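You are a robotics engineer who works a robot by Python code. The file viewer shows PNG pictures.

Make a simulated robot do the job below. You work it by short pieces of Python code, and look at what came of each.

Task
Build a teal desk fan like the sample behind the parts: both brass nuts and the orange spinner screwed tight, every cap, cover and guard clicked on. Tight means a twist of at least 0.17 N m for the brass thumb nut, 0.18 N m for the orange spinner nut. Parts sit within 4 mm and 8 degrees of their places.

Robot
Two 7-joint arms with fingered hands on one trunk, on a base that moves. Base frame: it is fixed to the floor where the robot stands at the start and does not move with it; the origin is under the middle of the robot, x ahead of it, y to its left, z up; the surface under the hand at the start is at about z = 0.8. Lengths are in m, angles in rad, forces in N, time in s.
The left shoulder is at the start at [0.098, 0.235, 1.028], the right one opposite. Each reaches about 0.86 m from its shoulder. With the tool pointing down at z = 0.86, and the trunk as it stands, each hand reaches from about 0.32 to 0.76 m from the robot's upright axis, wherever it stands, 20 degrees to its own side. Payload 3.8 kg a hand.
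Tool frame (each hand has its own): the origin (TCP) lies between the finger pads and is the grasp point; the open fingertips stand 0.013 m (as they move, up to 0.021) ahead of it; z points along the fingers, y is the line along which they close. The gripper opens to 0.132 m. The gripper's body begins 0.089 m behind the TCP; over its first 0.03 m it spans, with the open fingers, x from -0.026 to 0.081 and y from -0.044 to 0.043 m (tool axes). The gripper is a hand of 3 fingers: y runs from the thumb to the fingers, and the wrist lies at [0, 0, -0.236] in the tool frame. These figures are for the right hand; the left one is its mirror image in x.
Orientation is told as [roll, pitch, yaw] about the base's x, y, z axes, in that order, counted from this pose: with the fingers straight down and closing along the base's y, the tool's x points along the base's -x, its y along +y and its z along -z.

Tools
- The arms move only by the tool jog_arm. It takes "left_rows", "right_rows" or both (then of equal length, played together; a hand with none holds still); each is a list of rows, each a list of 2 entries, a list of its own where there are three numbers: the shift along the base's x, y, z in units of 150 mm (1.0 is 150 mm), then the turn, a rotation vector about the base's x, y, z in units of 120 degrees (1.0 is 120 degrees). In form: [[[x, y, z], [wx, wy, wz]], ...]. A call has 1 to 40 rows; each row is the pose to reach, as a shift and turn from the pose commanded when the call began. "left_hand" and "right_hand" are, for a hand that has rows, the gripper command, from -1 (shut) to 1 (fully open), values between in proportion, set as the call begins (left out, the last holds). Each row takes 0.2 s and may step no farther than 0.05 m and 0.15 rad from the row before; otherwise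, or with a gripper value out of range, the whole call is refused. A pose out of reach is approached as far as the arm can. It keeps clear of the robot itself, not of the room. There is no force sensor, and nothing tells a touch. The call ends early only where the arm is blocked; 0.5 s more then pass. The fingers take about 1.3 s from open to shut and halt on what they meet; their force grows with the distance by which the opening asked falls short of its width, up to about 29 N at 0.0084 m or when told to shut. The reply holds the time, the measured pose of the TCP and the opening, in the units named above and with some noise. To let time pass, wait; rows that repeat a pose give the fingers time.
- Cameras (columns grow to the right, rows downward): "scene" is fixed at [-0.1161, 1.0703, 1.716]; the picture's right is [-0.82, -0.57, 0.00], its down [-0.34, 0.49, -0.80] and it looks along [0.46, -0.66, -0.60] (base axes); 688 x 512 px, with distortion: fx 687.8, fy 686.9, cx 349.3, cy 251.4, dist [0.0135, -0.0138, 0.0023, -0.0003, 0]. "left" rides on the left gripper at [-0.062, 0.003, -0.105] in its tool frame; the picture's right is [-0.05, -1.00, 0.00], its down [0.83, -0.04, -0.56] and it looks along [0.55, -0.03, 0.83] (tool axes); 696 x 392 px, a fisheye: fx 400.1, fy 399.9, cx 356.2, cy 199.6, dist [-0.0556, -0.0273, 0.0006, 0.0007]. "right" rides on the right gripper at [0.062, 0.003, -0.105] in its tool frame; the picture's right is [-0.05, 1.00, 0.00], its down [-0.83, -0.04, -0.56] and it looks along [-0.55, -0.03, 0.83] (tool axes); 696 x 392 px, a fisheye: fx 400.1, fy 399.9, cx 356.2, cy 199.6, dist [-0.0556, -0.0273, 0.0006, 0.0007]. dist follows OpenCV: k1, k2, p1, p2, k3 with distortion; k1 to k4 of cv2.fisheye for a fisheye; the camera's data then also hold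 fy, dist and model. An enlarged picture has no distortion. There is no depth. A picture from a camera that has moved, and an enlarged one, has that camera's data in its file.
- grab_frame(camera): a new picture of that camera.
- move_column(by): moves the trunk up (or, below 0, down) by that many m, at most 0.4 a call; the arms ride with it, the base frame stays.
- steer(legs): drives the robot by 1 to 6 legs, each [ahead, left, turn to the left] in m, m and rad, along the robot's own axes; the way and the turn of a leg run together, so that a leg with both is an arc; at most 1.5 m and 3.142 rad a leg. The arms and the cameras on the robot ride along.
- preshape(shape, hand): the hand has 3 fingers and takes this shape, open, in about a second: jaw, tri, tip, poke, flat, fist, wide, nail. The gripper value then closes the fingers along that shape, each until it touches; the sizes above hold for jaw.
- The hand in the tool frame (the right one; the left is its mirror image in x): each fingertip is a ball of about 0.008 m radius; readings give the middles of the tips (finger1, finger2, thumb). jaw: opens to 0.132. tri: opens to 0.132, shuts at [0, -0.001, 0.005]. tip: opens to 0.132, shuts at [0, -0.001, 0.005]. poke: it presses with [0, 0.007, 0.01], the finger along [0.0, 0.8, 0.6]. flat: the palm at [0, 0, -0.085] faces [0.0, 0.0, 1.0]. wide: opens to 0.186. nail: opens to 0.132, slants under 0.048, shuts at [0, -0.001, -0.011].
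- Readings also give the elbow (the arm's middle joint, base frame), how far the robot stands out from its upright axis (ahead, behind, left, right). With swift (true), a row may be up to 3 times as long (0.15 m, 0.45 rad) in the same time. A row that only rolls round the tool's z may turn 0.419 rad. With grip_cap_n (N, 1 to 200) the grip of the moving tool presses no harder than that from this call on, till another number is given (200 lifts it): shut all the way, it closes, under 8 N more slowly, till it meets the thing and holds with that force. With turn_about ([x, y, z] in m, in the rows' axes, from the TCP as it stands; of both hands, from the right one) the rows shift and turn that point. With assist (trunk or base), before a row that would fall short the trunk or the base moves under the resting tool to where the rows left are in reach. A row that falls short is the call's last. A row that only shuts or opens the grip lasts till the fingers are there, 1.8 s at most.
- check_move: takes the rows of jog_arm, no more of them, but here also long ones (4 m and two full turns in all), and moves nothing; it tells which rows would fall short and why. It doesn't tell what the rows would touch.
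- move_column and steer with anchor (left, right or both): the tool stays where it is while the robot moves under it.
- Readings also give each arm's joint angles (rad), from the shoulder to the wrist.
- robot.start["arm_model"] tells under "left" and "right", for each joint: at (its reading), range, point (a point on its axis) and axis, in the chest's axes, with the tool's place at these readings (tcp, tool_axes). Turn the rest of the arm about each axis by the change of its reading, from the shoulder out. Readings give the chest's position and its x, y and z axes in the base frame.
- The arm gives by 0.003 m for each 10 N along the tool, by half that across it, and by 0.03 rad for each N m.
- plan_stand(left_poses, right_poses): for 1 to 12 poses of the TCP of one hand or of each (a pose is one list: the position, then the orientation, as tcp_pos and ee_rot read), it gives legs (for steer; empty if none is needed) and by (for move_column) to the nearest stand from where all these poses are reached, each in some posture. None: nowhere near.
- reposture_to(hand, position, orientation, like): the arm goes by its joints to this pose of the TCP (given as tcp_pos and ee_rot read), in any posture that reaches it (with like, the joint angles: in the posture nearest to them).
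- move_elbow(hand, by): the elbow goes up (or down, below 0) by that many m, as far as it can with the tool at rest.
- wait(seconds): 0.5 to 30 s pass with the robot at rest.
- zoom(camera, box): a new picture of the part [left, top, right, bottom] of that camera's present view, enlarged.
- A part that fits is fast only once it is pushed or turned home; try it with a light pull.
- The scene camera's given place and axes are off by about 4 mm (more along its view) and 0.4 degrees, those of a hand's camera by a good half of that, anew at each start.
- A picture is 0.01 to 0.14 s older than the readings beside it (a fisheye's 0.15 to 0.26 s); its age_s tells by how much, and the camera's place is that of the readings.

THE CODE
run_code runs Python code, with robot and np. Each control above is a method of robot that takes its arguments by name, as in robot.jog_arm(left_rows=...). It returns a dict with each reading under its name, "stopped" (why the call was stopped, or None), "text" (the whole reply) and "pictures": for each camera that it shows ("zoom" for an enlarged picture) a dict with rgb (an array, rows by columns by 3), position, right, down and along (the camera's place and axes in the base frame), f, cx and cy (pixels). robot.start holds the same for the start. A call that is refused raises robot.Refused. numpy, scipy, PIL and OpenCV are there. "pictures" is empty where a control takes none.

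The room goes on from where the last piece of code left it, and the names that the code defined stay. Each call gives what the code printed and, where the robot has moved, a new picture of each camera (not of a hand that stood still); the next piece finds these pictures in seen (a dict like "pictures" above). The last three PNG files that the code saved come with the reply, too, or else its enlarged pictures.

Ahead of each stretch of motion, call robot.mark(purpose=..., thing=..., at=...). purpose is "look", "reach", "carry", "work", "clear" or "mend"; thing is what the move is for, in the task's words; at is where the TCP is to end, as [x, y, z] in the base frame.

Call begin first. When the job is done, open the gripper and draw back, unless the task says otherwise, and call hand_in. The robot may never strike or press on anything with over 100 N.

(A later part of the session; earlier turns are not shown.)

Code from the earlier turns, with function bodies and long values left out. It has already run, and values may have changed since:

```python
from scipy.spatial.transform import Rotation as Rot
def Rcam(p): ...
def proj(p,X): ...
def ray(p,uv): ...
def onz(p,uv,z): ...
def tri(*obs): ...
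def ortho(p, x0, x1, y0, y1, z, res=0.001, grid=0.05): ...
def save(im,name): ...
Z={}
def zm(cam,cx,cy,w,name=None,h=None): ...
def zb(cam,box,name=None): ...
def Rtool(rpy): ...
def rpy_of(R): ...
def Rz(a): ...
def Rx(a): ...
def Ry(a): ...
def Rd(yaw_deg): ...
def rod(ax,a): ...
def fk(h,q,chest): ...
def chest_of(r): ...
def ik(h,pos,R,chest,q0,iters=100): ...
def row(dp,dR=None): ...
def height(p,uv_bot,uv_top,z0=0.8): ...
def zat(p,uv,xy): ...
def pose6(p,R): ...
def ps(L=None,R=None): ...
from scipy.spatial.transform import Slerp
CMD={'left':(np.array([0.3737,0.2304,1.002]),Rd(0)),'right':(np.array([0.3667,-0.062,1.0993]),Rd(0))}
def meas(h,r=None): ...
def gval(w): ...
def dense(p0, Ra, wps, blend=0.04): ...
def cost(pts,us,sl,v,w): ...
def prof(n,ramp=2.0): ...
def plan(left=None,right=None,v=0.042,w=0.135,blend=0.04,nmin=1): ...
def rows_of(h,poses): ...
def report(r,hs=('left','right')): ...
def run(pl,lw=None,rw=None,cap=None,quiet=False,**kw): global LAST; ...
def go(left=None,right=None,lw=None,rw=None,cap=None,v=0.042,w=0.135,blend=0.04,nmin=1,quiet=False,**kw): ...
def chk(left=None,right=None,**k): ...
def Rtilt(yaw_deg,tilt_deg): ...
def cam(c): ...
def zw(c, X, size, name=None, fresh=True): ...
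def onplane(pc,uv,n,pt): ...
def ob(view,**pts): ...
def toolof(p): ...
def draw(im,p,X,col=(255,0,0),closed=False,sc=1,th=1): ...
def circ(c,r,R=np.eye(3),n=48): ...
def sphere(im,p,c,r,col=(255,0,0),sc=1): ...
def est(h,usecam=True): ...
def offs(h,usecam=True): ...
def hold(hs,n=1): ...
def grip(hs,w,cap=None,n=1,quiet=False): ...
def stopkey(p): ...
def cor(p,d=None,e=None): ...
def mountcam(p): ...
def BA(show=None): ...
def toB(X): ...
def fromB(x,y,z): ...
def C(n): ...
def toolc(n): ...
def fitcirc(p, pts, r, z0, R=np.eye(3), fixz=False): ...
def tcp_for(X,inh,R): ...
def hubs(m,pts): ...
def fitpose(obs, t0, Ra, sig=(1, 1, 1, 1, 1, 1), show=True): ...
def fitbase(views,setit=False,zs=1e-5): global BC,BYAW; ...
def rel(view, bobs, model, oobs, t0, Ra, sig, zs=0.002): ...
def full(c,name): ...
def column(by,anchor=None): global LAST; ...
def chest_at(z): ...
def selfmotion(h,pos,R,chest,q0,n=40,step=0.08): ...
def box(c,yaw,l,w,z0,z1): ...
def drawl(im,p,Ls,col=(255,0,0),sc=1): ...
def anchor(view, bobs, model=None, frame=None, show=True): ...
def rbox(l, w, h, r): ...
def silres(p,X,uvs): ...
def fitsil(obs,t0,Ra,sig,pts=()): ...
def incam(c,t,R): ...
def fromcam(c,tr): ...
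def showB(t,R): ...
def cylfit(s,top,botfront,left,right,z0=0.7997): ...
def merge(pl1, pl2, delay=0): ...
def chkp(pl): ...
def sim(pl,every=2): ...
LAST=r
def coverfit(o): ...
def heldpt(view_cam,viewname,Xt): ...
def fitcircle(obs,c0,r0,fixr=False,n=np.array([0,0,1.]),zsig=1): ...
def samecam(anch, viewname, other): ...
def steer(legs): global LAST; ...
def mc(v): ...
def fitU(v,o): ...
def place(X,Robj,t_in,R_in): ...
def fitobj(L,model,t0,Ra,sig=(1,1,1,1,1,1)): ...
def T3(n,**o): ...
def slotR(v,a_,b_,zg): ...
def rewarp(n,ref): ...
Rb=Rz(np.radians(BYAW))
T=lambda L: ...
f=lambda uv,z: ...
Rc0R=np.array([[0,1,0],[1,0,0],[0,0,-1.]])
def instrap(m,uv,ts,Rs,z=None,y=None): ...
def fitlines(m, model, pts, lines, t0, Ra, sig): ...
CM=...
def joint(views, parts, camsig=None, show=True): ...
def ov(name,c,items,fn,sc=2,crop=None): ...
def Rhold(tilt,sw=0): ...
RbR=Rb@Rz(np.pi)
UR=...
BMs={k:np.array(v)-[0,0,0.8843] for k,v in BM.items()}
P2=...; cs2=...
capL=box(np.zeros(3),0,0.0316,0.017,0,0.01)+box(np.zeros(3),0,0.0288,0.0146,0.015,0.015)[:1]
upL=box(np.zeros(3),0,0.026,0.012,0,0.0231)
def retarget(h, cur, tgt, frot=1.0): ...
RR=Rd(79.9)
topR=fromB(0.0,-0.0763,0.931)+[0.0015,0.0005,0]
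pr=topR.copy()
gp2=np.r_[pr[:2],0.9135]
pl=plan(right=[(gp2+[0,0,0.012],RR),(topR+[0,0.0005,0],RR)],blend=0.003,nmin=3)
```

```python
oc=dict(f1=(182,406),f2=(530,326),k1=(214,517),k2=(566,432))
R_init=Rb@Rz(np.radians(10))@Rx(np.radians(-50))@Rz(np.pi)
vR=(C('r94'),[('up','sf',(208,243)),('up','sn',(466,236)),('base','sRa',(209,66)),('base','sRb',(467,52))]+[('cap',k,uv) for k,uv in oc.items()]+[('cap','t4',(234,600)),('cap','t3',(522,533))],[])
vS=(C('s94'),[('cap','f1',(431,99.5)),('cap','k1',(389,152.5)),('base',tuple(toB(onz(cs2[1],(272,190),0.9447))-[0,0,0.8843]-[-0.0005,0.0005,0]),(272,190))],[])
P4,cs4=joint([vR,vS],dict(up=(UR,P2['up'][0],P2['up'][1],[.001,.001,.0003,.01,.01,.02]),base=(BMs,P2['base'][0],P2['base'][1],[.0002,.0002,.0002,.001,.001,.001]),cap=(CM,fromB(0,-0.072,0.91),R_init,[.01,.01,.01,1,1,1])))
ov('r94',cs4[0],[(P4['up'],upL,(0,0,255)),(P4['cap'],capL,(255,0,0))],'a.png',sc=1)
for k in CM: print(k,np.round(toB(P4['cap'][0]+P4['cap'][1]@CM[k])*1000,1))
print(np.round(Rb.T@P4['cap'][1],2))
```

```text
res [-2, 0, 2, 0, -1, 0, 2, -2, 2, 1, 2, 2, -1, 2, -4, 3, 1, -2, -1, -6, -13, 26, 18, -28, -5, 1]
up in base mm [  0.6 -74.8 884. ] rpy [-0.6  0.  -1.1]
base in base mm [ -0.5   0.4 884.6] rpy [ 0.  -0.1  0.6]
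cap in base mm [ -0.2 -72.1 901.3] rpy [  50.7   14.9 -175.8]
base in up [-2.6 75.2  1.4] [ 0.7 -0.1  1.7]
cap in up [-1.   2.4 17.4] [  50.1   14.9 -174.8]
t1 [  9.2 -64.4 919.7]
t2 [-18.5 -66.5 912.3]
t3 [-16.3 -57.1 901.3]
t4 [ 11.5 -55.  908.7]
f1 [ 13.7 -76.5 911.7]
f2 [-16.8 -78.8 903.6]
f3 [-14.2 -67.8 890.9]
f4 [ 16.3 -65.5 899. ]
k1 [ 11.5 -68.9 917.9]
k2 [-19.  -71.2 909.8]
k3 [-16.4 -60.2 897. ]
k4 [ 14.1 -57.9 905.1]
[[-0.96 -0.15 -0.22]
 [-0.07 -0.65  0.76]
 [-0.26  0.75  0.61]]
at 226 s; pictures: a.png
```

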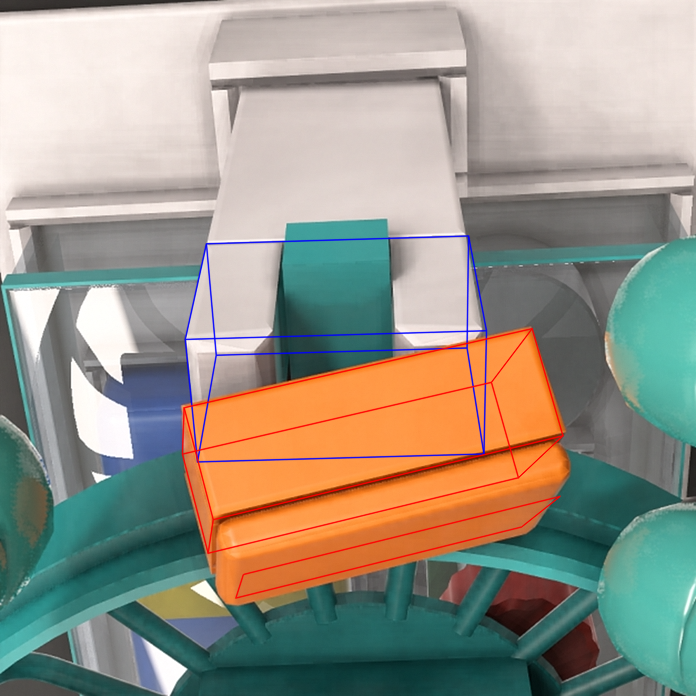

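```python
vS=(C('s94'),[('cap','t1',(431,102)),('cap','t4',(392,152)),vS[1][-1]],[])
P4,cs4=joint([vR,vS],dict(up=(UR,P2['up'][0],P2['up'][1],[.001,.001,.0003,.01,.01,.02]),base=(BMs,P2['base'][0],P2['base'][1],[.0002,.0002,.0002,.001,.001,.001]),cap=(CM,fromB(0,-0.072,0.91),R_init,[.01,.01,.01,1,1,1])))
ov('r94',cs4[0],[(P4['up'],upL,(0,0,255)),(P4['cap'],capL,(255,0,0))],'a.png',sc=1)
for k in CM: print(k,np.round(toB(P4['cap'][0]+P4['cap'][1]@CM[k])*1000,1))
print(np.round(Rb.T@P4['cap'][1],2))
sc=np.array([-0.1161,1.0703,1.716]); ch=chest_of(LAST)
def losgap(h,q,X):
    t,R,pts,_=fk(h,q,ch); Ps=np.vstack([np.linspace(pts[1],pts[3],12),np.linspace(pts[3],pts[5],12),np.linspace(pts[5],t-R[:,2]*0.09,6)])
    d=(X-sc)/np.linalg.norm(X-sc); v=Ps-sc; return np.linalg.norm(v-np.outer(v@d,d),axis=1).min()
for q,el,mg in selfmotion('left',*CMD['left'],ch,LAST['left_joint angles'])[::3]:
    print(np.round(q,2),np.round(el,3),round(mg,2),[round(losgap('left',q,fromB(*x)),3) for x in[(0,0,0.91),(0,-0.076,0.91),(-0.036,0,0.91)]])
```

```text
res [1, 0, -1, 0, 1, 1, -2, 0, 1, -1, 3, 0, -1, 0, -1, 0, -1, 3, 0, -2, -1, 1, -1, 0, 2, -1]
up in base mm [  0.  -75.6 884.3] rpy [-0.7 -0.  -1. ]
base in base mm [ -0.4   0.5 884.3] rpy [-0.   0.   0.5]
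cap in base mm [ -1.1 -75.2 906.9] rpy [  47.5   16.8 -176.8]
base in up [-1.8 76.   1. ] [0.7 0.  1.5]
cap in up [-1.1  0.1 22.6] [  46.7   16.8 -176. ]
t1 [  7.9 -68.6 925.9]
t2 [-19.6 -70.1 917.6]
t3 [-17.1 -60.1 907.3]
t4 [ 10.4 -58.5 915.6]
f1 [ 12.6 -80.2 917.5]
f2 [-17.6 -81.9 908.3]
f3 [-14.7 -70.2 896.3]
f4 [ 15.5 -68.5 905.5]
k1 [ 10.2 -72.9 923.9]
k2 [-20.  -74.6 914.8]
k3 [-17.  -63.  902.8]
k4 [ 13.2 -61.3 911.9]
[[-0.96 -0.17 -0.24]
 [-0.05 -0.69  0.72]
 [-0.29  0.71  0.65]]
[ 0.25  0.53  0.29  1.59 -1.4   1.98  0.11] [0.06  0.466 0.905] 0.03 [np.float64(0.138), np.float64(0.169), np.float64(0.15)]
[ 0.22  0.65  0.17  1.58 -1.29  1.85  0.07] [0.052 0.495 0.923] 0.15 [np.float64(0.138), np.float64(0.168), np.float64(0.15)]
[ 0.21  0.77  0.05  1.58 -1.18  1.73  0.03] [0.049 0.522 0.945] 0.27 [np.float64(0.138), np.float64(0.165), np.float64(0.15)]
[ 0.21  0.88 -0.08  1.58 -1.07  1.62 -0.02] [0.05  0.545 0.97 ] 0.39 [np.float64(0.138), np.float64(0.16), np.float64(0.15)]
[ 0.23  1.   -0.21  1.59 -0.96  1.52 -0.09] [0.054 0.564 0.996] 0.49 [np.float64(0.138), np.float64(0.153), np.float64(0.142)]
[ 0.27  1.1  -0.35  1.59 -0.85  1.42 -0.16] [0.062 0.578 1.023] 0.58 [np.float64(0.138), np.float64(0.144), np.float64(0.13)]
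[ 0.33  1.19 -0.5   1.59 -0.74  1.35 -0.23] [0.071 0.589 1.049] 0.66 [np.float64(0.138), np.float64(0.132), np.float64(0.117)]
[ 0.4   1.27 -0.65  1.6  -0.63  1.29 -0.31] [0.082 0.595 1.072] 0.72 [np.float64(0.125), np.float64(0.121), np.float64(0.104)]
[ 0.49  1.33 -0.82  1.6  -0.53  1.24 -0.39] [0.094 0.598 1.093] 0.77 [np.float64(0.11), np.float64(0.108), np.float64(0.089)]
[ 0.6   1.38 -0.99  1.6  -0.44  1.2  -0.47] [0.105 0.599 1.111] 0.81 [np.float64(0.095), np.float64(0.095), np.float64(0.074)]
[ 0.71  1.41 -1.16  1.61 -0.35  1.17 -0.54] [0.117 0.599 1.128] 0.84 [np.float64(0.079), np.float64(0.082), np.float64(0.06)]
[ 0.83  1.43 -1.33  1.61 -0.27  1.15 -0.61] [0.128 0.596 1.142] 0.86 [np.float64(0.064), np.float64(0.07), np.float64(0.047)]
[ 0.96  1.44 -1.51  1.61 -0.19  1.13 -0.68] [0.139 0.593 1.156] 0.87 [np.float64(0.049), np.float64(0.057), np.float64(0.033)]
[ 1.08  1.44 -1.68  1.61 -0.11  1.12 -0.75] [0.151 0.588 1.168] 0.88 [np.float64(0.035), np.float64(0.043), np.float64(0.019)]
[ 1.16  1.43 -1.8   1.61 -0.06  1.12 -0.8 ] [0.159 0.585 1.176] 0.77 [np.float64(0.025), np.float64(0.034), np.float64(0.011)]
[ 1.28  1.41 -1.97  1.61  0.03  1.12 -0.87] [0.172 0.578 1.187] 0.59 [np.float64(0.01), np.float64(0.021), np.float64(0.011)]
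[ 1.4   1.38 -2.14  1.6   0.12  1.13 -0.95] [0.185 0.569 1.198] 0.42 [np.float64(0.009), np.float64(0.008), np.float64(0.026)]
[ 1.5   1.33 -2.31  1.6   0.22  1.14 -1.03] [0.2   0.559 1.209] 0.26 [np.float64(0.025), np.float64(0.011), np.float64(0.042)]
[ 1.59  1.28 -2.47  1.6   0.33  1.16 -1.12] [0.216 0.545 1.219] 0.1 [np.float64(0.043), np.float64(0.026), np.float64(0.057)]
at 226 s; pictures: a.png
```

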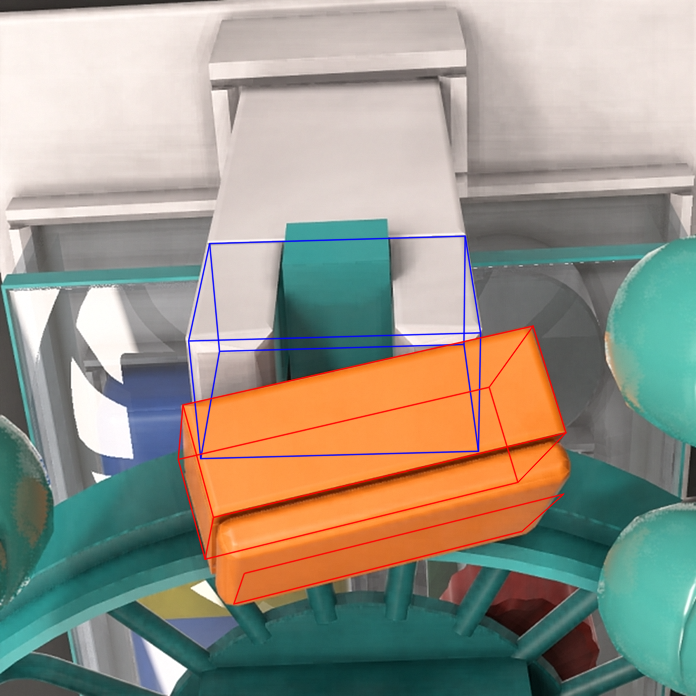

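```python
robot.mark(purpose='look',thing='second orange cap: clear the scene camera\'s view (left elbow down)',at=CMD['left'][0].tolist())
r=robot.move_elbow(hand='left',by=-0.14); LAST=r; report(r,['left','right'])
zw('scene',fromB(0,-0.066,0.905),0.11,'s95'); zw('right',fromB(0,-0.072,0.91),0.065,'r95'); zw('scene',fromB(0,0,0.89),0.22,'s95b')
save(Z['s95']['rgb'],'a.png'); save(Z['r95']['rgb'],'b.png'); save(Z['s95b']['rgb'],'c.png')
```

```text
t 228.2 stopped None
  left [0.3077 0.3155 0.8627] err mm [-1.7  0.1  0.8] rpy [-0.2 67.8 79.8] rerr [ 0.003 -0.002  0.001] w 0.048 elbow [0.0646, 0.5836, 1.0316]
     q [0.29, 1.136, -0.396, 1.597, -0.815, 1.393, -0.176] tips [[-0.0119, 0.0324, 0.0062], [0.0117, 0.0314, 0.0053], [-0.0002, -0.0328, 0.0037]]
  right [0.2812 0.1612 0.9322] err mm [-2.1 -0.5  1.2] rpy [ 0.  -0.1 79.8] rerr [ 0.002 -0.    -0.003] w 0.0436 elbow [0.3288, -0.1269, 1.234]
     q [1.868, 0.323, -1.482, 1.799, 1.656, -1.34, -1.122] tips [[0.0112, 0.0301, 0.0046], [-0.012, 0.0288, 0.0048], [-0.0002, -0.0306, 0.0042]]
at 228 s; pictures: scene, a.png, b.png, c.png
```

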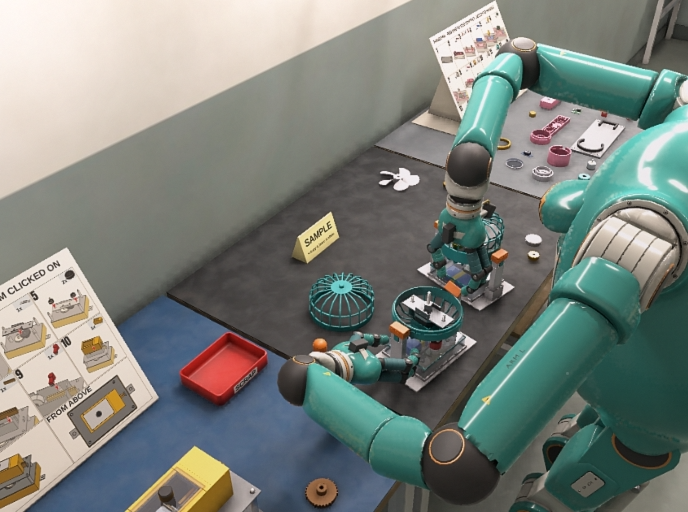

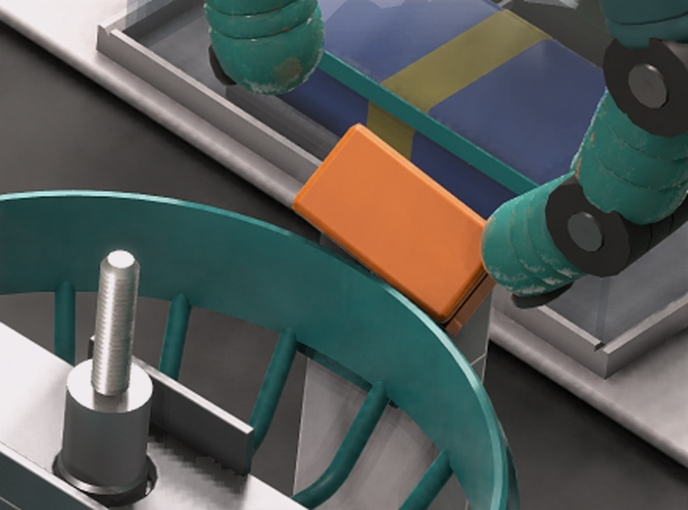

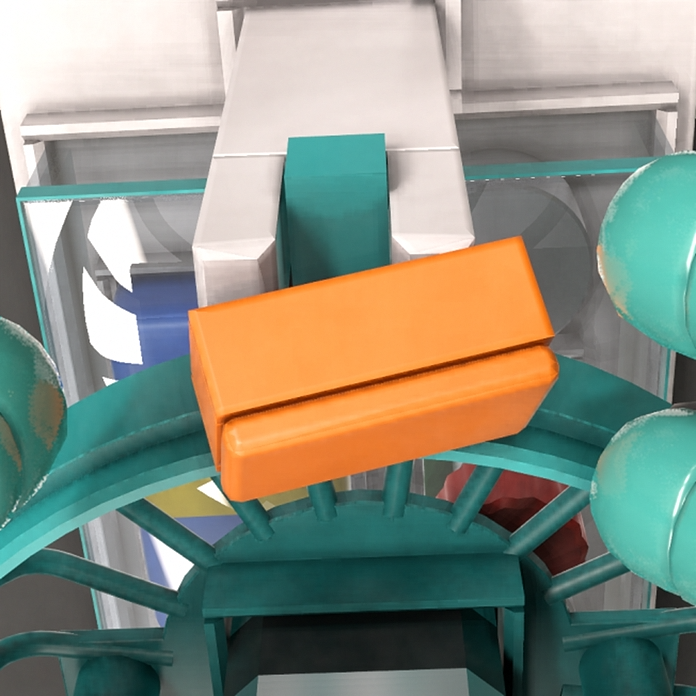

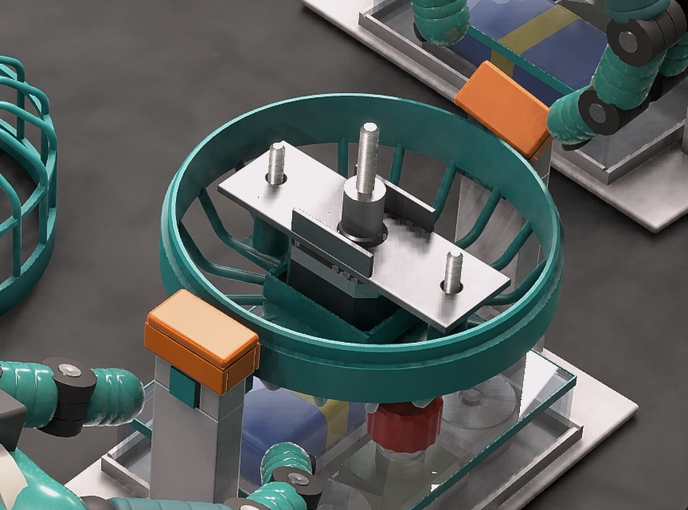

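```python
oc=dict(f1=(189,311),f2=(521,236),k1=(219,416),k2=(555,337))
TIPB=tuple(toB(onz(cs2[1],(272,190),0.9447))-[0,0,0.8843]-[-0.0005,0.0005,0])
vR=(C('r95'),[('up','sf',(213,156)),('up','sn',(459,149))]+[('cap',k,uv) for k,uv in oc.items()]+[('cap','t4',(239,497)),('cap','t3',(513,433))],[])
vS=(C('s95'),[('cap','t1',(357,130)),('cap','t4',(300,204)),('cap','t3',(440,315)),('up','sn',(485,355)),('base',TIPB,(120,258))],[])
P4,cs4=joint([vR,vS],dict(up=(UR,P2['up'][0],P2['up'][1],[.001,.001,.0003,.01,.01,.02]),base=(BMs,P2['base'][0],P2['base'][1],[.0005,.0005,.0002,.001,.001,.001]),cap=(CM,P4['cap'][0],P4['cap'][1],[.01,.01,.01,1,1,1])))
tc,Rc=P4['cap']
# the same pose as the hand's own camera and readings give it
ti,Ri=fitlines(mc('r95'),CM,{k:uv for n,k,uv in vR[1] if n=='cap'},[],est('right')[1].T@(tc-est('right')[0]),est('right')[1].T@Rc,(.002,.002,.001,.02,.02,.02))
eR=est('right'); print('cap by hand frame',np.round(toB(eR[0]+eR[1]@ti)*1000,1),'hand error',eR[0]-CMD['right'][0])
def hand_spheres(p,R,w,mirror=False):
    y=w/2+0.008; S=[]
    thD=np.interp(w,[0,0.023,0.046,0.088],[0.020,0.028,0.037,0.058]); thP=np.interp(w,[0,0.023,0.046,0.088],[0.041,0.047,0.053,0.061])
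    fD=np.interp(w,[0,0.023,0.046,0.088],[0.024,0.033,0.042,0.057]); fP=np.interp(w,[0,0.023,0.046,0.088],[0.039,0.043,0.047,0.055])
    for nm,x,s,D,Pp in(('th',0,-1,thD,thP),('f+',0.012,1,fD,fP),('f-',-0.012,1,fD,fP)):
        a=np.array([x,s*y,0.005]); d=np.array([x,s*D,-0.015]); e=np.array([x,s*Pp,-0.045])
        S+=[(nm+'tip',a,0.008),(nm+'nail',a+[0,s*0.004,0.003],0.007),(nm+'mid',(a+d)/2,0.009),(nm+'DIP',d,0.012),(nm+'m2',(d+e)/2,0.011),(nm+'PIP',e,0.014)]
    return [(n,p+R@c,r) for n,c,r in S]
def head_dist(X):
    b=toB(X)-[0,-0.0008,0]; r=np.hypot(b[0],b[1]); z=b[2]
    rect=lambda u,u0,u1,v,v0,v1:np.hypot(max(u0-u,0,u-u1),max(v0-v,0,v-v1))
    bx=lambda c,h:np.linalg.norm(np.maximum(np.abs(b-c)-h,0))
    D=dict(lip=rect(r,0.058,0.060,z,0.884,0.9088),ring=rect(r,0.058,0.0627,z,0.884,0.9015),shaft=rect(r,0,0.003,z,0.9,0.945),collar=rect(r,0,0.0065,z,0.89,0.920),
           strap=bx([0,0,0.8995],[0.047,0.016,0.001]),flange=min(bx([0,s*0.015,0.904],[0.016,0.001,0.005]) for s in(1,-1)),
           upR=bx([0,-0.075,0.87],[0.013,0.006,0.0385]),capL=bx([0,0.0766,0.905],[0.016,0.0085,0.0075]))
    k=min(D,key=D.get); return D[k],k
def clear(p,R,w,n=4):
    L=sorted([(round((head_dist(c)[0]-r)*1000,1),nm,head_dist(c)[1]) for nm,c,r in hand_spheres(p,R,w)]); return L[:n]
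def pinch(tilt):
    # hand frame: cap axis from thumb (cap -x) to the finger at tool x=-0.012; hand rolled about the cap axis
    Rin=Rz(np.radians(14.6))@Rc0R@Rx(np.radians(tilt)); ctr=np.array([0,0,0.0070])
    tin=np.array([-0.006,0.0,0.0047])-Rin@ctr
    return tin,Rin
for tilt in(15,25,35):
    tin,Rin=pinch(tilt); g=place(tc,Rc,tin,Rin); e=place(fromB(0,-0.0758,0.899),RbR,tin,Rin)
    print(tilt,'grip',np.round(g[0],4),'tool z in base',np.round(Rb.T@g[1][:,2],2),clear(*g,0.046,3),clear(*g,0.03,3))
    print('    seat',np.round(e[0],4),np.round(Rb.T@e[1][:,2],2),clear(*e,0.03,3),'camera',np.round(e[0]+e[1]@[0.081,0,-0.089],3),np.round(e[0]+e[1]@[0.075,0,-0.12],3))
```

```text
res [1, 0, -2, 1, 0, -1, 2, -1, -1, 1, -1, 0, -1, 3, 1, -2, -1, 0, -1, -1, 0, 1, 2, -1, 0, 0]
up in base mm [ -0.1 -76.7 883.9] rpy [-0.6 -0.3 -1.3]
base in base mm [ -0.3   0.6 884.4] rpy [-0.  -0.   0.5]
cap in base mm [ -1.4 -76.3 906.7] rpy [  47.6   16.2 -176.7]
base in up [-1.9 77.2  1.3] [0.6 0.3 1.8]
cap in up [-1.2  0.1 22.8] [  47.    15.9 -175.6]
 fit [-0.0011  0.0013  0.0264] rot [-0.1  0.1  0.2] res [1, -1, 2, 0, -1, 0, -2, 0, 0, 2, 0, -2]
cap by hand frame [ -2.  -74.9 904.9] hand error [-0.0022 -0.0007  0.0004]
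15 grip [0.2789 0.1639 0.9185] tool z in base [ 0.27 -0.52 -0.81] [(np.float64(8.0), 'thtip', 'lip'), (np.float64(9.9), 'thnail', 'lip'), (np.float64(10.6), 'f-tip', 'ring')] [(np.float64(3.4), 'thtip', 'upR'), (np.float64(4.7), 'f-tip', 'upR'), (np.float64(6.5), 'thnail', 'upR')]
    seat [0.2822 0.1542 0.909 ] [ 0.    0.26 -0.97] [(np.float64(2.8), 'f-tip', 'upR'), (np.float64(2.8), 'thtip', 'upR'), (np.float64(7.2), 'thmid', 'upR')] camera [0.285 0.053 0.975] [0.283 0.051 1.006]
25 grip [0.2789 0.1627 0.918 ] tool z in base [ 0.28 -0.37 -0.89] [(np.float64(8.0), 'thtip', 'lip'), (np.float64(9.4), 'thnail', 'lip'), (np.float64(10.6), 'f-tip', 'ring')] [(np.float64(3.4), 'thtip', 'upR'), (np.float64(4.7), 'f-tip', 'upR'), (np.float64(6.5), 'thnail', 'upR')]
    seat [0.2821 0.1538 0.9078] [ 0.    0.42 -0.91] [(np.float64(2.8), 'f-tip', 'upR'), (np.float64(2.8), 'thtip', 'upR'), (np.float64(7.0), 'thmid', 'upR')] camera [0.283 0.043 0.955] [0.28  0.036 0.986]
35 grip [0.279  0.1616 0.9173] tool z in base [ 0.28 -0.2  -0.94] [(np.float64(8.1), 'thtip', 'lip'), (np.float64(9.0), 'thnail', 'lip'), (np.float64(10.6), 'f-tip', 'ring')] [(np.float64(3.4), 'thtip', 'upR'), (np.float64(4.7), 'f-tip', 'upR'), (np.float64(6.5), 'thnail', 'upR')]
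    seat [0.2821 0.1536 0.9065] [ 0.    0.57 -0.82] [(np.float64(2.8), 'f-tip', 'upR'), (np.float64(2.8), 'thtip', 'upR'), (np.float64(5.7), 'f+tip', 'upR')] camera [0.282 0.037 0.934] [0.278 0.024 0.963]
at 228 s; pictures: none, as the robot has not moved
```

```python
tinP,RinP=pinch(12)
g=place(tc+[0,0.0003,-0.0003],Rc,tinP,RinP); gP=(g[0]+[0.0012,0.0003,0],g[1])
def capdist(X,t,R): return np.linalg.norm(np.maximum(np.abs(R.T@(X-t)-[0,0,0.0075])-[0.0158,0.0085,0.0075],0))
p,R=CMD['right']
mid=Rot.from_matrix(np.array([R,gP[1]])); Rmid=Slerp([0,1],mid)(0.75).as_matrix() if 'Slerp' in globals() else None
pl=plan(right=[(gP[0]-gP[1][:,2]*0.014,Rmid),gP],blend=0.006,w=0.12)
for p_,R_ in pl['right']:
    p_=p_-[0.0015,0.0005,0]
    print(np.round(p_,4),clear(p_,R_,0.046,2),min((round((capdist(c,tc,Rc)-r)*1000,1),n) for n,c,r in hand_spheres(p_,R_,0.046)))
sim(pl,2); chkp(pl)
```

```text
[0.2815 0.1619 0.9309] [(np.float64(11.2), 'f-nail', 'lip'), (np.float64(11.5), 'f-tip', 'lip')] (np.float64(7.1), 'f-tip')
[0.2806 0.1638 0.9306] [(np.float64(10.0), 'f-tip', 'lip'), (np.float64(10.2), 'f-nail', 'lip')] (np.float64(7.4), 'f-tip')
[0.2795 0.1664 0.9302] [(np.float64(8.3), 'f-tip', 'lip'), (np.float64(9.4), 'f-nail', 'lip')] (np.float64(8.1), 'f-tip')
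[0.2783 0.1688 0.9297] [(np.float64(7.2), 'f-tip', 'lip'), (np.float64(9.2), 'f-nail', 'lip')] (np.float64(8.9), 'f-tip')
[0.2775 0.1703 0.9288] [(np.float64(6.9), 'f-tip', 'lip'), (np.float64(9.9), 'f-nail', 'lip')] (np.float64(8.3), 'thtip')
[0.2772 0.1699 0.9255] [(np.float64(7.8), 'f-tip', 'lip'), (np.float64(10.0), 'thtip', 'lip')] (np.float64(7.3), 'thtip')
[0.2783 0.1658 0.9201] [(np.float64(7.9), 'thtip', 'lip'), (np.float64(9.5), 'f-tip', 'ring')] (np.float64(7.3), 'thtip')
[0.2787 0.1644 0.9183] [(np.float64(7.7), 'thtip', 'lip'), (np.float64(9.8), 'thnail', 'lip')] (np.float64(7.3), 'thtip')
0  r [0.283 0.162 0.931] el [ 0.33 -0.12  1.23] e0 gap 0.17
2  r [0.281 0.167 0.93 ] el [ 0.31 -0.07  1.24] e0 gap 0.17
4  r [0.279 0.171 0.929] el [ 0.29 -0.01  1.24] e0 gap 0.16
6  r [0.28  0.166 0.92 ] el [0.26 0.03 1.22] e0 gap 0.16
7  r [0.28  0.165 0.918] el [0.26 0.03 1.22] e0 gap 0.16
{'right': [2.03, -0.2, -1.67, 1.2, 1.8, -1.82, -1.45]}
8 rows: every row is in reach
right fingertips at the last pose, as now bent (base frame): [[0.249, 0.149, 0.917], [0.25, 0.168, 0.903], [0.31, 0.164, 0.919]]
at 228 s; pictures: scene
```

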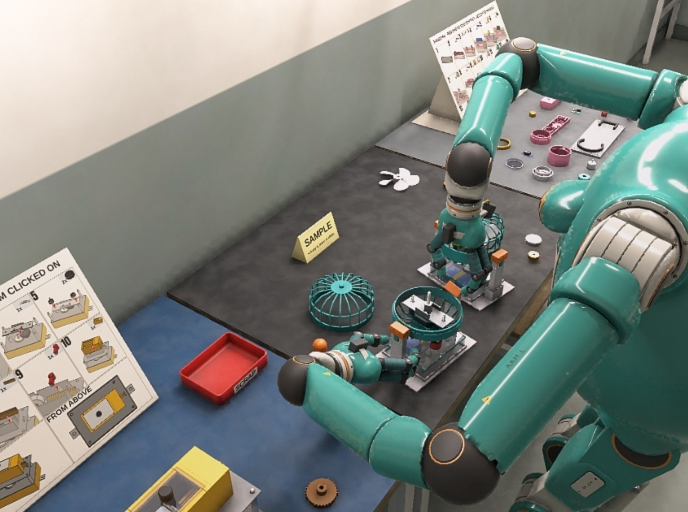

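```python
robot.mark(purpose='mend',thing='second orange cap: pinch its ends where it lies',at=gP[0].tolist())
run(pl)
zw('scene',fromB(0,-0.066,0.905),0.11,'s96'); zw('right',tc+Rc@[0,0,0.007],0.07,'r96')
save(Z['s96']['rgb'],'a.png'); save(Z['r96']['rgb'],'b.png'); print(est('right')[0]-g[0])
```

```text
t 230.2 stopped None
  right [0.2783 0.163  0.9189] err mm [-1.9 -1.9  0.6] rpy [-9.5 37.7 89. ] rerr [-0.001 -0.001 -0.006] w 0.0436 elbow [0.2558, 0.0341, 1.2191]
     q [2.054, -0.204, -1.691, 1.213, 1.84, -1.799, -1.44] tips [[0.0112, 0.0301, 0.0046], [-0.012, 0.0288, 0.0048], [-0.0002, -0.0306, 0.0042]]
[-0.0007 -0.0006  0.0004]
at 230 s; pictures: scene, right, a.png, b.png
```

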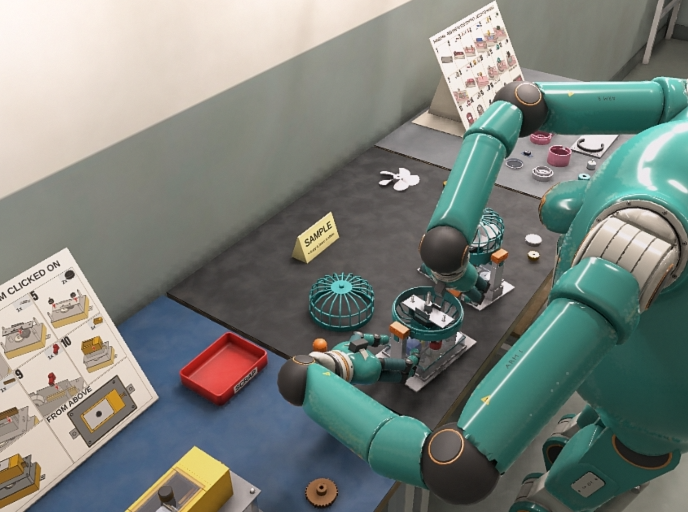

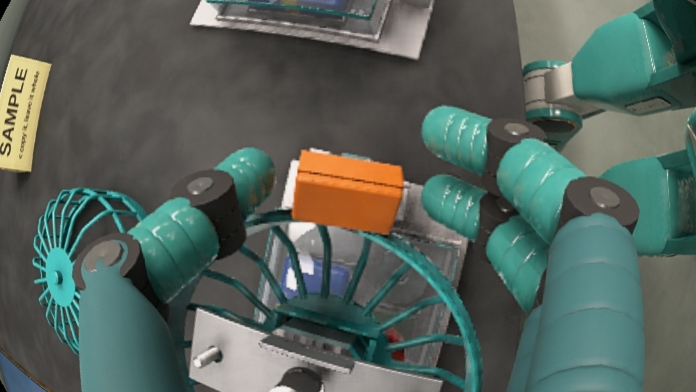

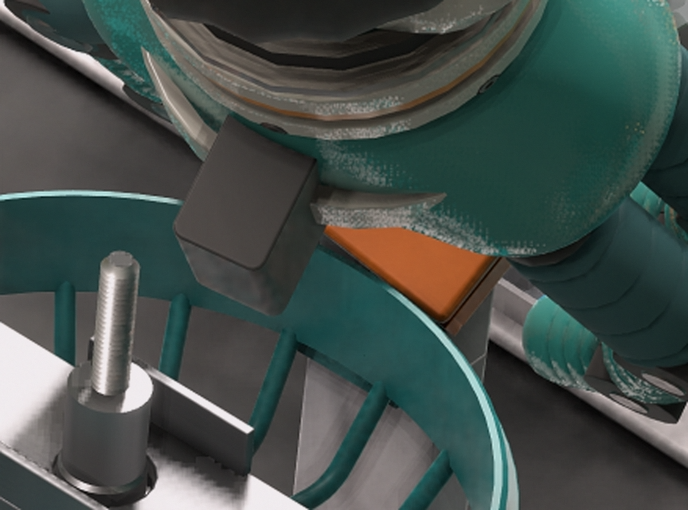

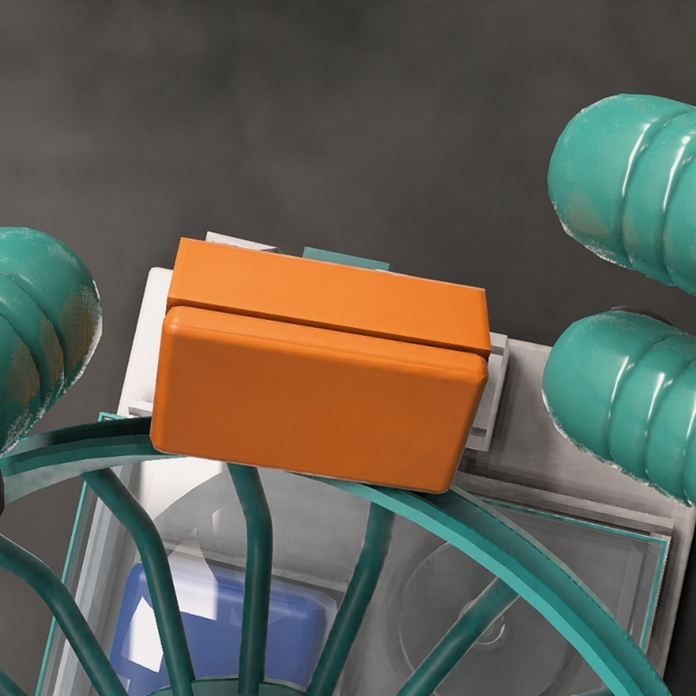

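```python
oc=dict(f1=(181,237),f2=(484,289),k1=(167,297),k2=(490,349),t4=(160,446),t3=(441,486))
ti,Ri=fitlines(mc('r96'),CM,oc,[],tinP,RinP,(.003,.003,.003,.05,.05,.05)); print(tinP)
for X in([-0.012,0.0232,0.005],[0,-0.0232,0.0042],[0.012,0.015,0.005]): print(np.round(Ri.T@(np.array(X)-ti)*1000,1))
```

```text
fit [-0.0064 -0.0007  0.0128] rot [ 0.2 -2.3 -1.2] res [1, -2, 0, -4, 1, 0, -1, 0, 2, 2, -2, 4]
[-0.0046  0.0004  0.0115]
[24.6  1.4  7.5]
[-23.3   2.5   8.4]
[11.1 22.6  3.9]
at 230 s; pictures: none, as the robot has not moved
```

```python
grip(['right'],0.024,cap=10,n=3)
zw('right',tc+Rc@[0,0,0.007],0.07,'r97'); save(Z['r97']['rgb'],'a.png')
```

```text
t 231.9 stopped None
  right [0.2785 0.1632 0.9193] err mm [-1.7 -1.7  1. ] rpy [-9.5 37.5 88.9] rerr [ 0.002 -0.002 -0.006] w 0.0241 elbow [0.2589, 0.0319, 1.2225]
     q [2.054, -0.202, -1.689, 1.215, 1.838, -1.798, -1.44] tips [[0.012, 0.016, 0.0039], [-0.0123, 0.0223, 0.0065], [0.0001, -0.0203, 0.0039]]
at 232 s; pictures: scene, right, a.png
```

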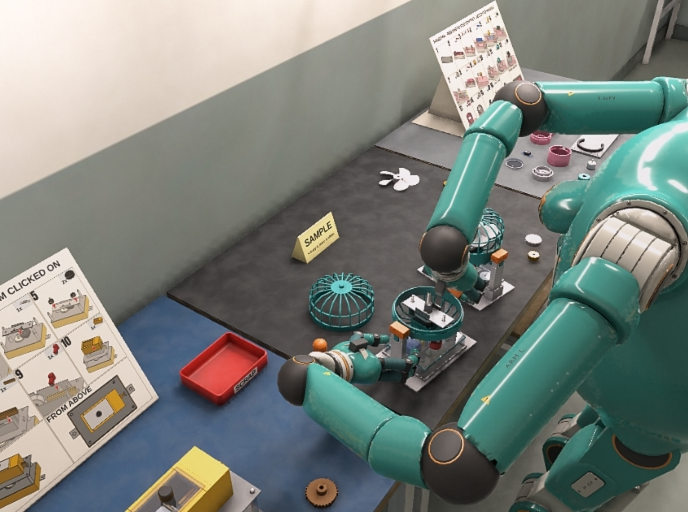

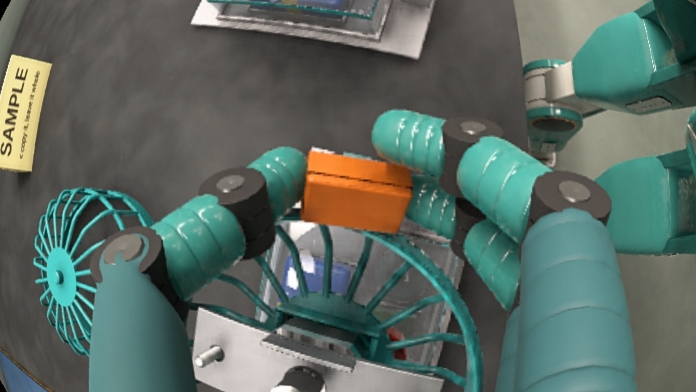

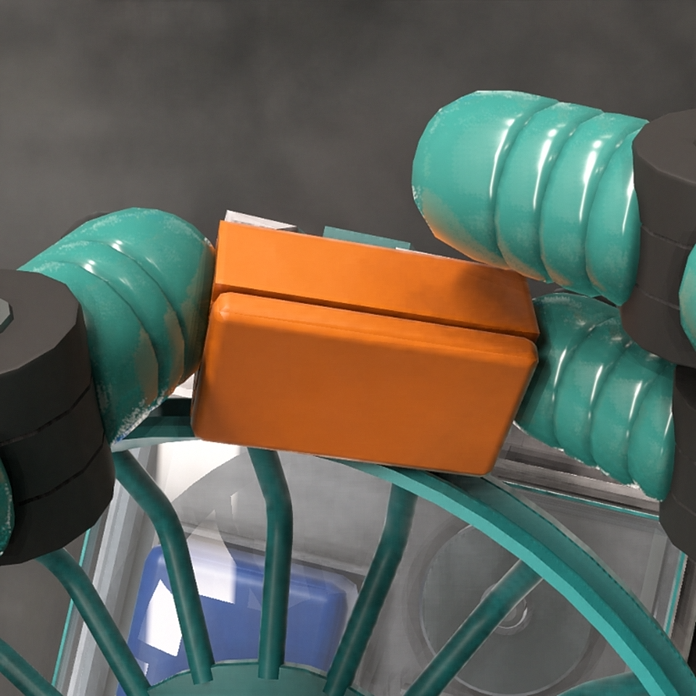

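```python
oc=dict(f1=(219,220),f2=(528,276),k1=(211,285),k2=(540,338),t4=(200,432),t3=(484,470))
ti,Ri=fitlines(mc('r97'),CM,oc,[],ti,Ri,(.003,.003,.003,.05,.05,.05))
ti=ti+[0.0005,0,-0.001]
p,R=CMD['right']; err=np.array([-0.0017,-0.0012,0.0006])
ctr_in=ti+Ri@[0,0,0.0075]; c0_=p+R@ctr_in; R0_=R@Ri
c1_=fromB(0,-0.0762,0.9225)-err
sl=Slerp([0,1],Rot.from_matrix(np.array([R0_,RbR])))
rows=[]
for z in(0.002,0.007,0.013): rows.append(place(c0_+[0,0,z],R0_,ctr_in,Ri))
for fr in(0.05,0.17,0.32,0.47,0.62,0.77,0.9,0.97,1.0):
    c=c0_+(c1_-c0_)*fr; c[2]=c1_[2]+(c0_[2]+0.018-c1_[2])*(1-fr**2)
    rows.append(place(c,sl(fr).as_matrix(),ctr_in,Ri))
for p_,R_ in rows: print(np.round(p_,4),round(min((p_+R_@(ti+Ri@CM[k]))[2] for k in CM),4),clear(p_+err,R_,0.028,1))
chkp({'right':rows})
robot.mark(purpose='mend',thing='second orange cap lifted and levelled over the right upright',at=rows[-1][0].tolist())
run({'right':rows},cap=10)
zw('scene',fromB(0,-0.07,0.912),0.11,'s98'); zw('right',fromB(0,-0.0758,0.912),0.07,'r98')
save(Z['s98']['rgb'],'a.png'); save(Z['r98']['rgb'],'b.png')
```

```text
fit [-0.0061  0.0017  0.0122] rot [1.2 3.  1.2] res [3, -3, 0, -7, 1, 0, -4, 0, 3, 4, -3, 6]
[0.2802 0.1649 0.9203] 0.8971 [(np.float64(4.2), 'f-tip', 'upR')]
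[0.2802 0.1649 0.9253] 0.9021 [(np.float64(4.6), 'f-tip', 'upR')]
[0.2802 0.1649 0.9313] 0.9081 [(np.float64(7.3), 'f-tip', 'upR')]
[0.2804 0.1643 0.9361] 0.9132 [(np.float64(10.8), 'f-tip', 'upR')]
[0.2811 0.1628 0.9355] 0.9136 [(np.float64(10.9), 'f-tip', 'upR')]
[0.282  0.161  0.9343] 0.9139 [(np.float64(10.8), 'f-tip', 'upR')]
[0.2828 0.1593 0.9328] 0.9142 [(np.float64(10.5), 'f-tip', 'upR')]
[0.2836 0.1577 0.9308] 0.9144 [(np.float64(10.0), 'f-tip', 'upR')]
[0.2844 0.1563 0.9285] 0.9145 [(np.float64(9.3), 'f-tip', 'upR')]
[0.2851 0.1551 0.9262] 0.9145 [(np.float64(8.4), 'f-tip', 'upR')]
[0.2855 0.1545 0.9248] 0.9144 [(np.float64(7.9), 'f-tip', 'upR')]
[0.2856 0.1543 0.9242] 0.9144 [(np.float64(7.6), 'f-tip', 'upR')]
12 rows: every row is in reach
right fingertips at the last pose, as now bent (base frame): [[0.269, 0.141, 0.917], [0.261, 0.165, 0.92], [0.304, 0.156, 0.921]]
t 234.8 stopped None
  right [0.2838 0.1525 0.9245] err mm [-1.8 -1.8  0.3] rpy [ -1.6 -12.2  94.4] rerr [-0.004  0.001 -0.005] w 0.0245 elbow [0.3341, -0.1824, 1.221]
     q [1.791, 0.48, -1.494, 1.981, 1.504, -1.14, -1.332] tips [[0.0119, 0.0189, 0.0049], [-0.0123, 0.0223, 0.0065], [0.0, -0.0205, 0.0042]]
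at 235 s; pictures: scene, right, a.png, b.png
```

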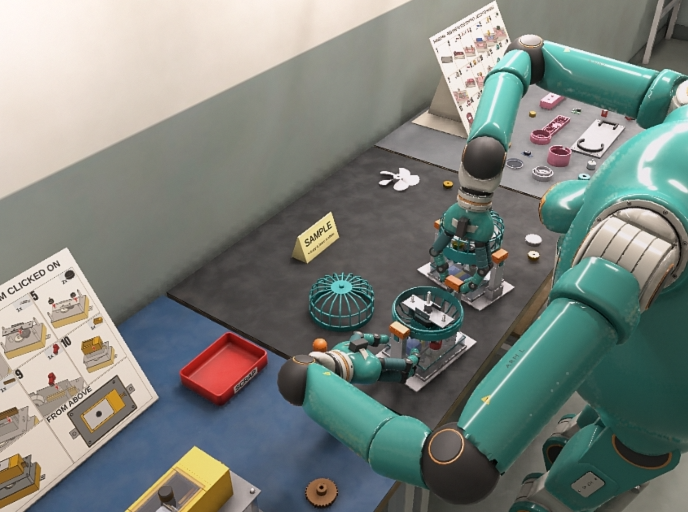

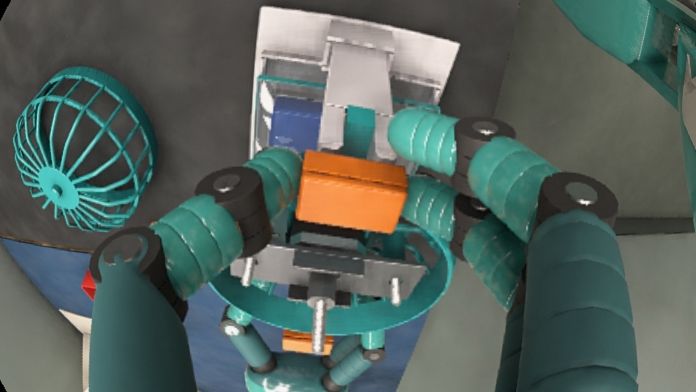

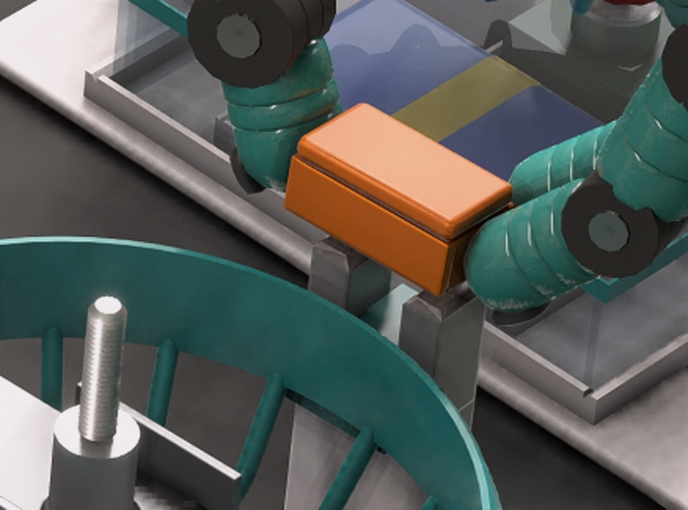

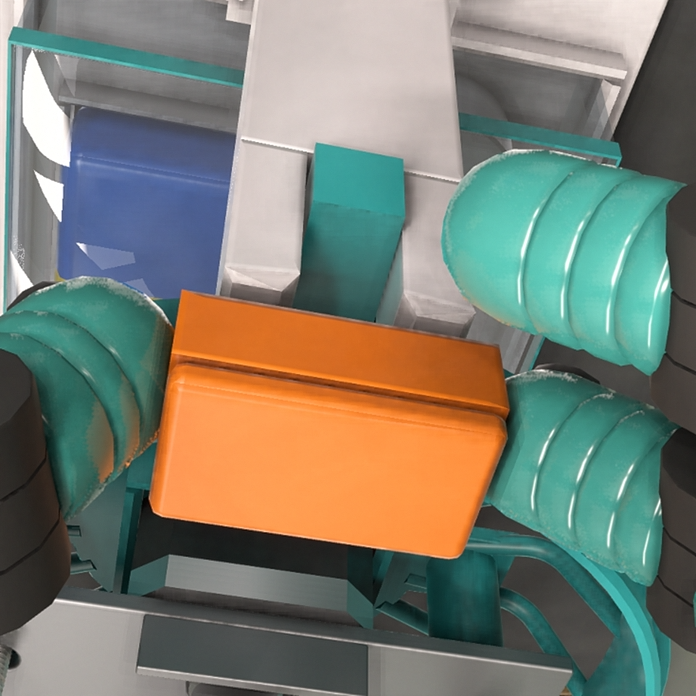

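```python
UR.update(pn=(-0.013,-0.006,0.0231),pni=(-0.013,0.006,0.0231))
vR=(C('r98'),[('up',k,uv) for k,uv in dict(sf=(241,138),sn=(462,180),pf=(223,264),pn=(472,308)).items()]+[('cap',k,uv) for k,uv in dict(f1=(183,289),f2=(500,347),k1=(171,352),k2=(509,409),t1=(184,392),t2=(494,440),t3=(455,549),t4=(162,508)).items()],[])
vS=(C('s98'),[('cap',k,uv) for k,uv in dict(f4=(285,203),k4=(290,154),f3=(441,295),k3=(446,243),t4=(306,142),t1=(361,106),t3=(451,219),t2=(505,186)).items()]+[('up',k,uv) for k,uv in dict(pfi=(313,248),pni=(441,321),sn=(472,403)).items()],[])
P5,cs5=joint([vR,vS],dict(up=(UR,P2['up'][0],P2['up'][1],[.001,.001,.0003,.01,.01,.02]),cap=(CM,fromB(0,-0.076,0.915),RbR,[.01,.01,.01,.2,.2,.2])))
ov('r98',cs5[0],[(P5['up'],upL,(0,0,255)),(P5['cap'],capL,(255,0,0))],'a.png',sc=1)
ov('s98',cs5[1],[(P5['up'],upL,(0,0,255)),(P5['cap'],capL,(255,0,0))],'b.png',sc=2,crop=(230,60,580,430))
```

```text
res [0, 1, -1, 0, 2, 0, 0, -1, 1, -1, -3, -5, 3, -5, -2, -5, -1, 2, 0, 5, -2, 6, 1, 4, -4, 8, 1, 5, -3, 5, 2, 5, 1, -8, 3, -4, 0, -4, 2, -4, -2, 0, -1, 1, 1, -4]
up in base mm [  0.2 -76.5 883.9] rpy [ 0.2  0.1 -0.5]
cap in base mm [  1.1 -75.2 914.1] rpy [ -6.3  -0.4 179.5]
cap in up [ 0.8  1.5 30.1] [  -6.1   -0.2 -180. ]
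at 235 s; pictures: a.png, b.png
```

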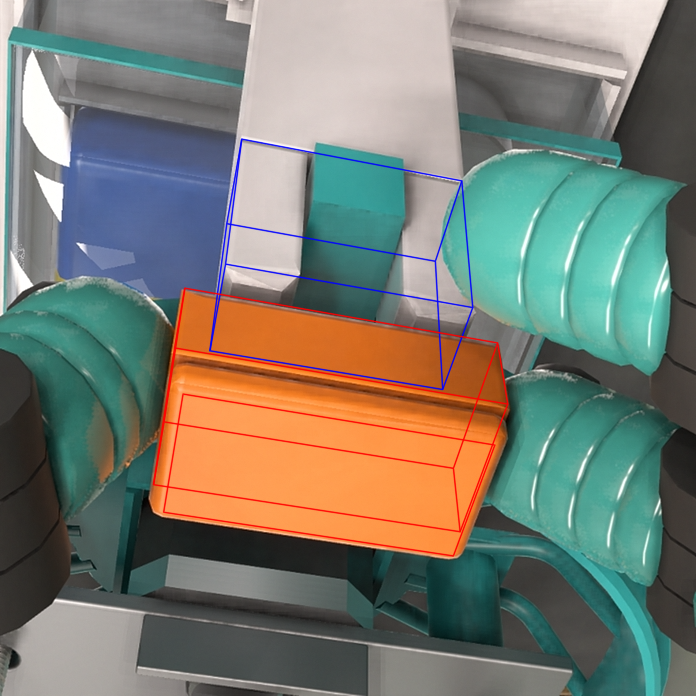

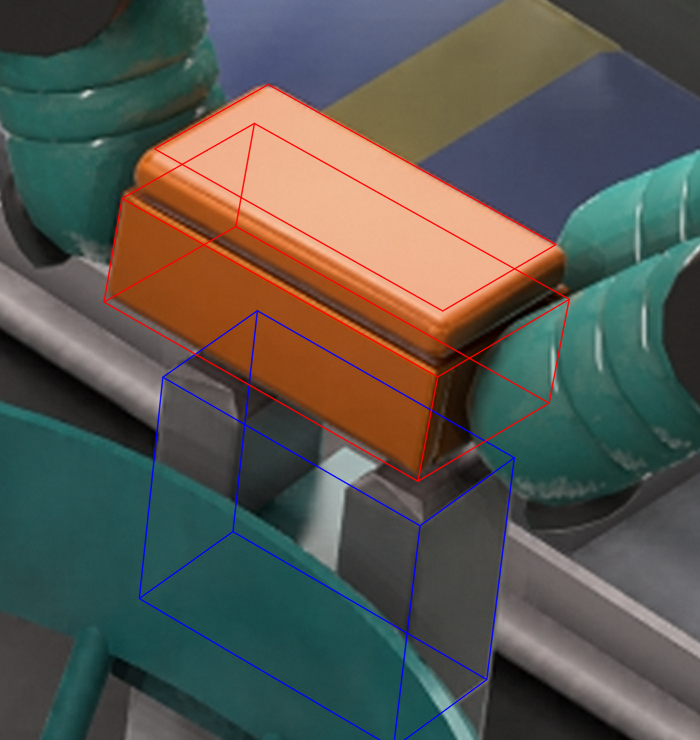

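```python
def capmodel(h,hw,a=0.0145,b=0.0075): return dict(t1=(-a,b,h),t2=(a,b,h),t3=(a,-b,h),t4=(-a,-b,h),f1=(-0.0158,0.0085,0),f2=(0.0158,0.0085,0),f3=(0.0158,-0.0085,0),f4=(-0.0158,-0.0085,0),k1=(-0.0158,0.0085,hw),k2=(0.0158,0.0085,hw),k3=(0.0158,-0.0085,hw),k4=(-0.0158,-0.0085,hw))
for h in(0.013,0.0135,0.014):
    print(h); P5,cs5=joint([vR,vS],dict(up=(UR,P2['up'][0],P2['up'][1],[.001,.001,.0003,.01,.01,.02]),cap=(capmodel(h,0.0098),fromB(0,-0.076,0.915),RbR,[.01,.01,.01,.2,.2,.2])))
```

```text
0.013
res [0, 0, 0, 0, 2, 0, 1, -1, -1, 3, 0, 0, 1, 3, 1, 2, -3, -4, 2, -1, -2, 1, 0, -2, -2, 2, 1, 1, 0, 0, 3, 1, -2, -2, 2, -2, -2, 3, 3, -1, -2, 0, -2, 1, 1, -3]
up in base mm [  0.2 -76.6 884. ] rpy [ 0.3  0.2 -0.5]
cap in base mm [  1.2 -75.8 915.2] rpy [ -4.4  -0.3 179.5]
cap in up [ 0.9  0.9 31.2] [  -4.1   -0.1 -180. ]
0.0135
res [0, 0, 0, 0, 2, 0, 1, -1, 0, 2, -1, -1, 1, 1, 0, 0, -2, -3, 2, 0, -2, 2, 0, 0, -2, 3, 1, 2, -1, 1, 3, 3, -2, -4, 2, -3, -1, 1, 3, -2, -2, 0, -1, 1, 1, -3]
up in base mm [  0.2 -76.5 884. ] rpy [ 0.3  0.2 -0.5]
cap in base mm [  1.2 -75.7 914.9] rpy [ -4.6  -0.3 179.5]
cap in up [ 0.9  1.  30.9] [  -4.4   -0.1 -180. ]
0.014
res [0, 1, -1, 0, 2, 0, 0, -1, 0, 1, -1, -3, 2, -1, -1, -2, -2, -1, 2, 2, -2, 4, 0, 2, -2, 5, 1, 3, -1, 2, 3, 4, -1, -5, 2, -4, -1, 0, 3, -3, -2, 0, -1, 1, 1, -4]
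up in base mm [  0.2 -76.5 884. ] rpy [ 0.2  0.1 -0.5]
cap in base mm [  1.2 -75.6 914.6] rpy [ -4.9  -0.3 179.5]
cap in up [ 0.9  1.1 30.7] [  -4.7   -0.2 -180. ]
at 235 s; pictures: none, as the robot has not moved
```

```python
CM=capmodel(0.0133,0.0098); capL=box(np.zeros(3),0,0.0316,0.017,0,0.0098)+box(np.zeros(3),0,0.029,0.015,0.0133,0.0133)[:1]
P5,cs5=joint([vR,vS],dict(up=(UR,P2['up'][0],P2['up'][1],[.001,.001,.0003,.01,.01,.02]),cap=(CM,fromB(0,-0.076,0.915),RbR,[.01,.01,.01,.2,.2,.2])),show=False)
tg=P5['up'][0]+P5['up'][1]@[0,0,0.024]; tg[2]=P5['cap'][0][2]
p2,R2=retarget('right',P5['cap'],(tg,P5['up'][1]@Rz(np.pi)),1.0); print(p2-CMD['right'][0],np.degrees(rpy_of(R2)))
robot.mark(purpose='mend',thing='second orange cap onto the right upright',at=(p2-[0,0,0.015]).tolist())
run({'right':[(p2-[0,0,z],R2) for z in(0.0015,0.004,0.007,0.0095,0.011)]})
zw('scene',fromB(0,-0.07,0.912),0.11,'s99'); zw('right',fromB(0,-0.0758,0.905),0.07,'r99')
save(Z['s99']['rgb'],'a.png'); save(Z['r99']['rgb'],'b.png')
```

```text
[-0.001  -0.      0.0004] [-0.6491 -8.2464 94.5393]
t 236.3 stopped None
  right [0.282  0.1532 0.9129] err mm [-2.6 -1.  -0.7] rpy [-0.5 -8.4 94.3] rerr [ 0.002  0.002 -0.005] w 0.0234 elbow [0.3305, -0.1656, 1.222]
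     q [1.805, 0.429, -1.525, 1.922, 1.548, -1.168, -1.351] tips [[0.0119, 0.0189, 0.0049], [-0.0123, 0.0223, 0.0065], [0.0004, -0.0212, 0.0043]]
at 236 s; pictures: scene, right, a.png, b.png
```

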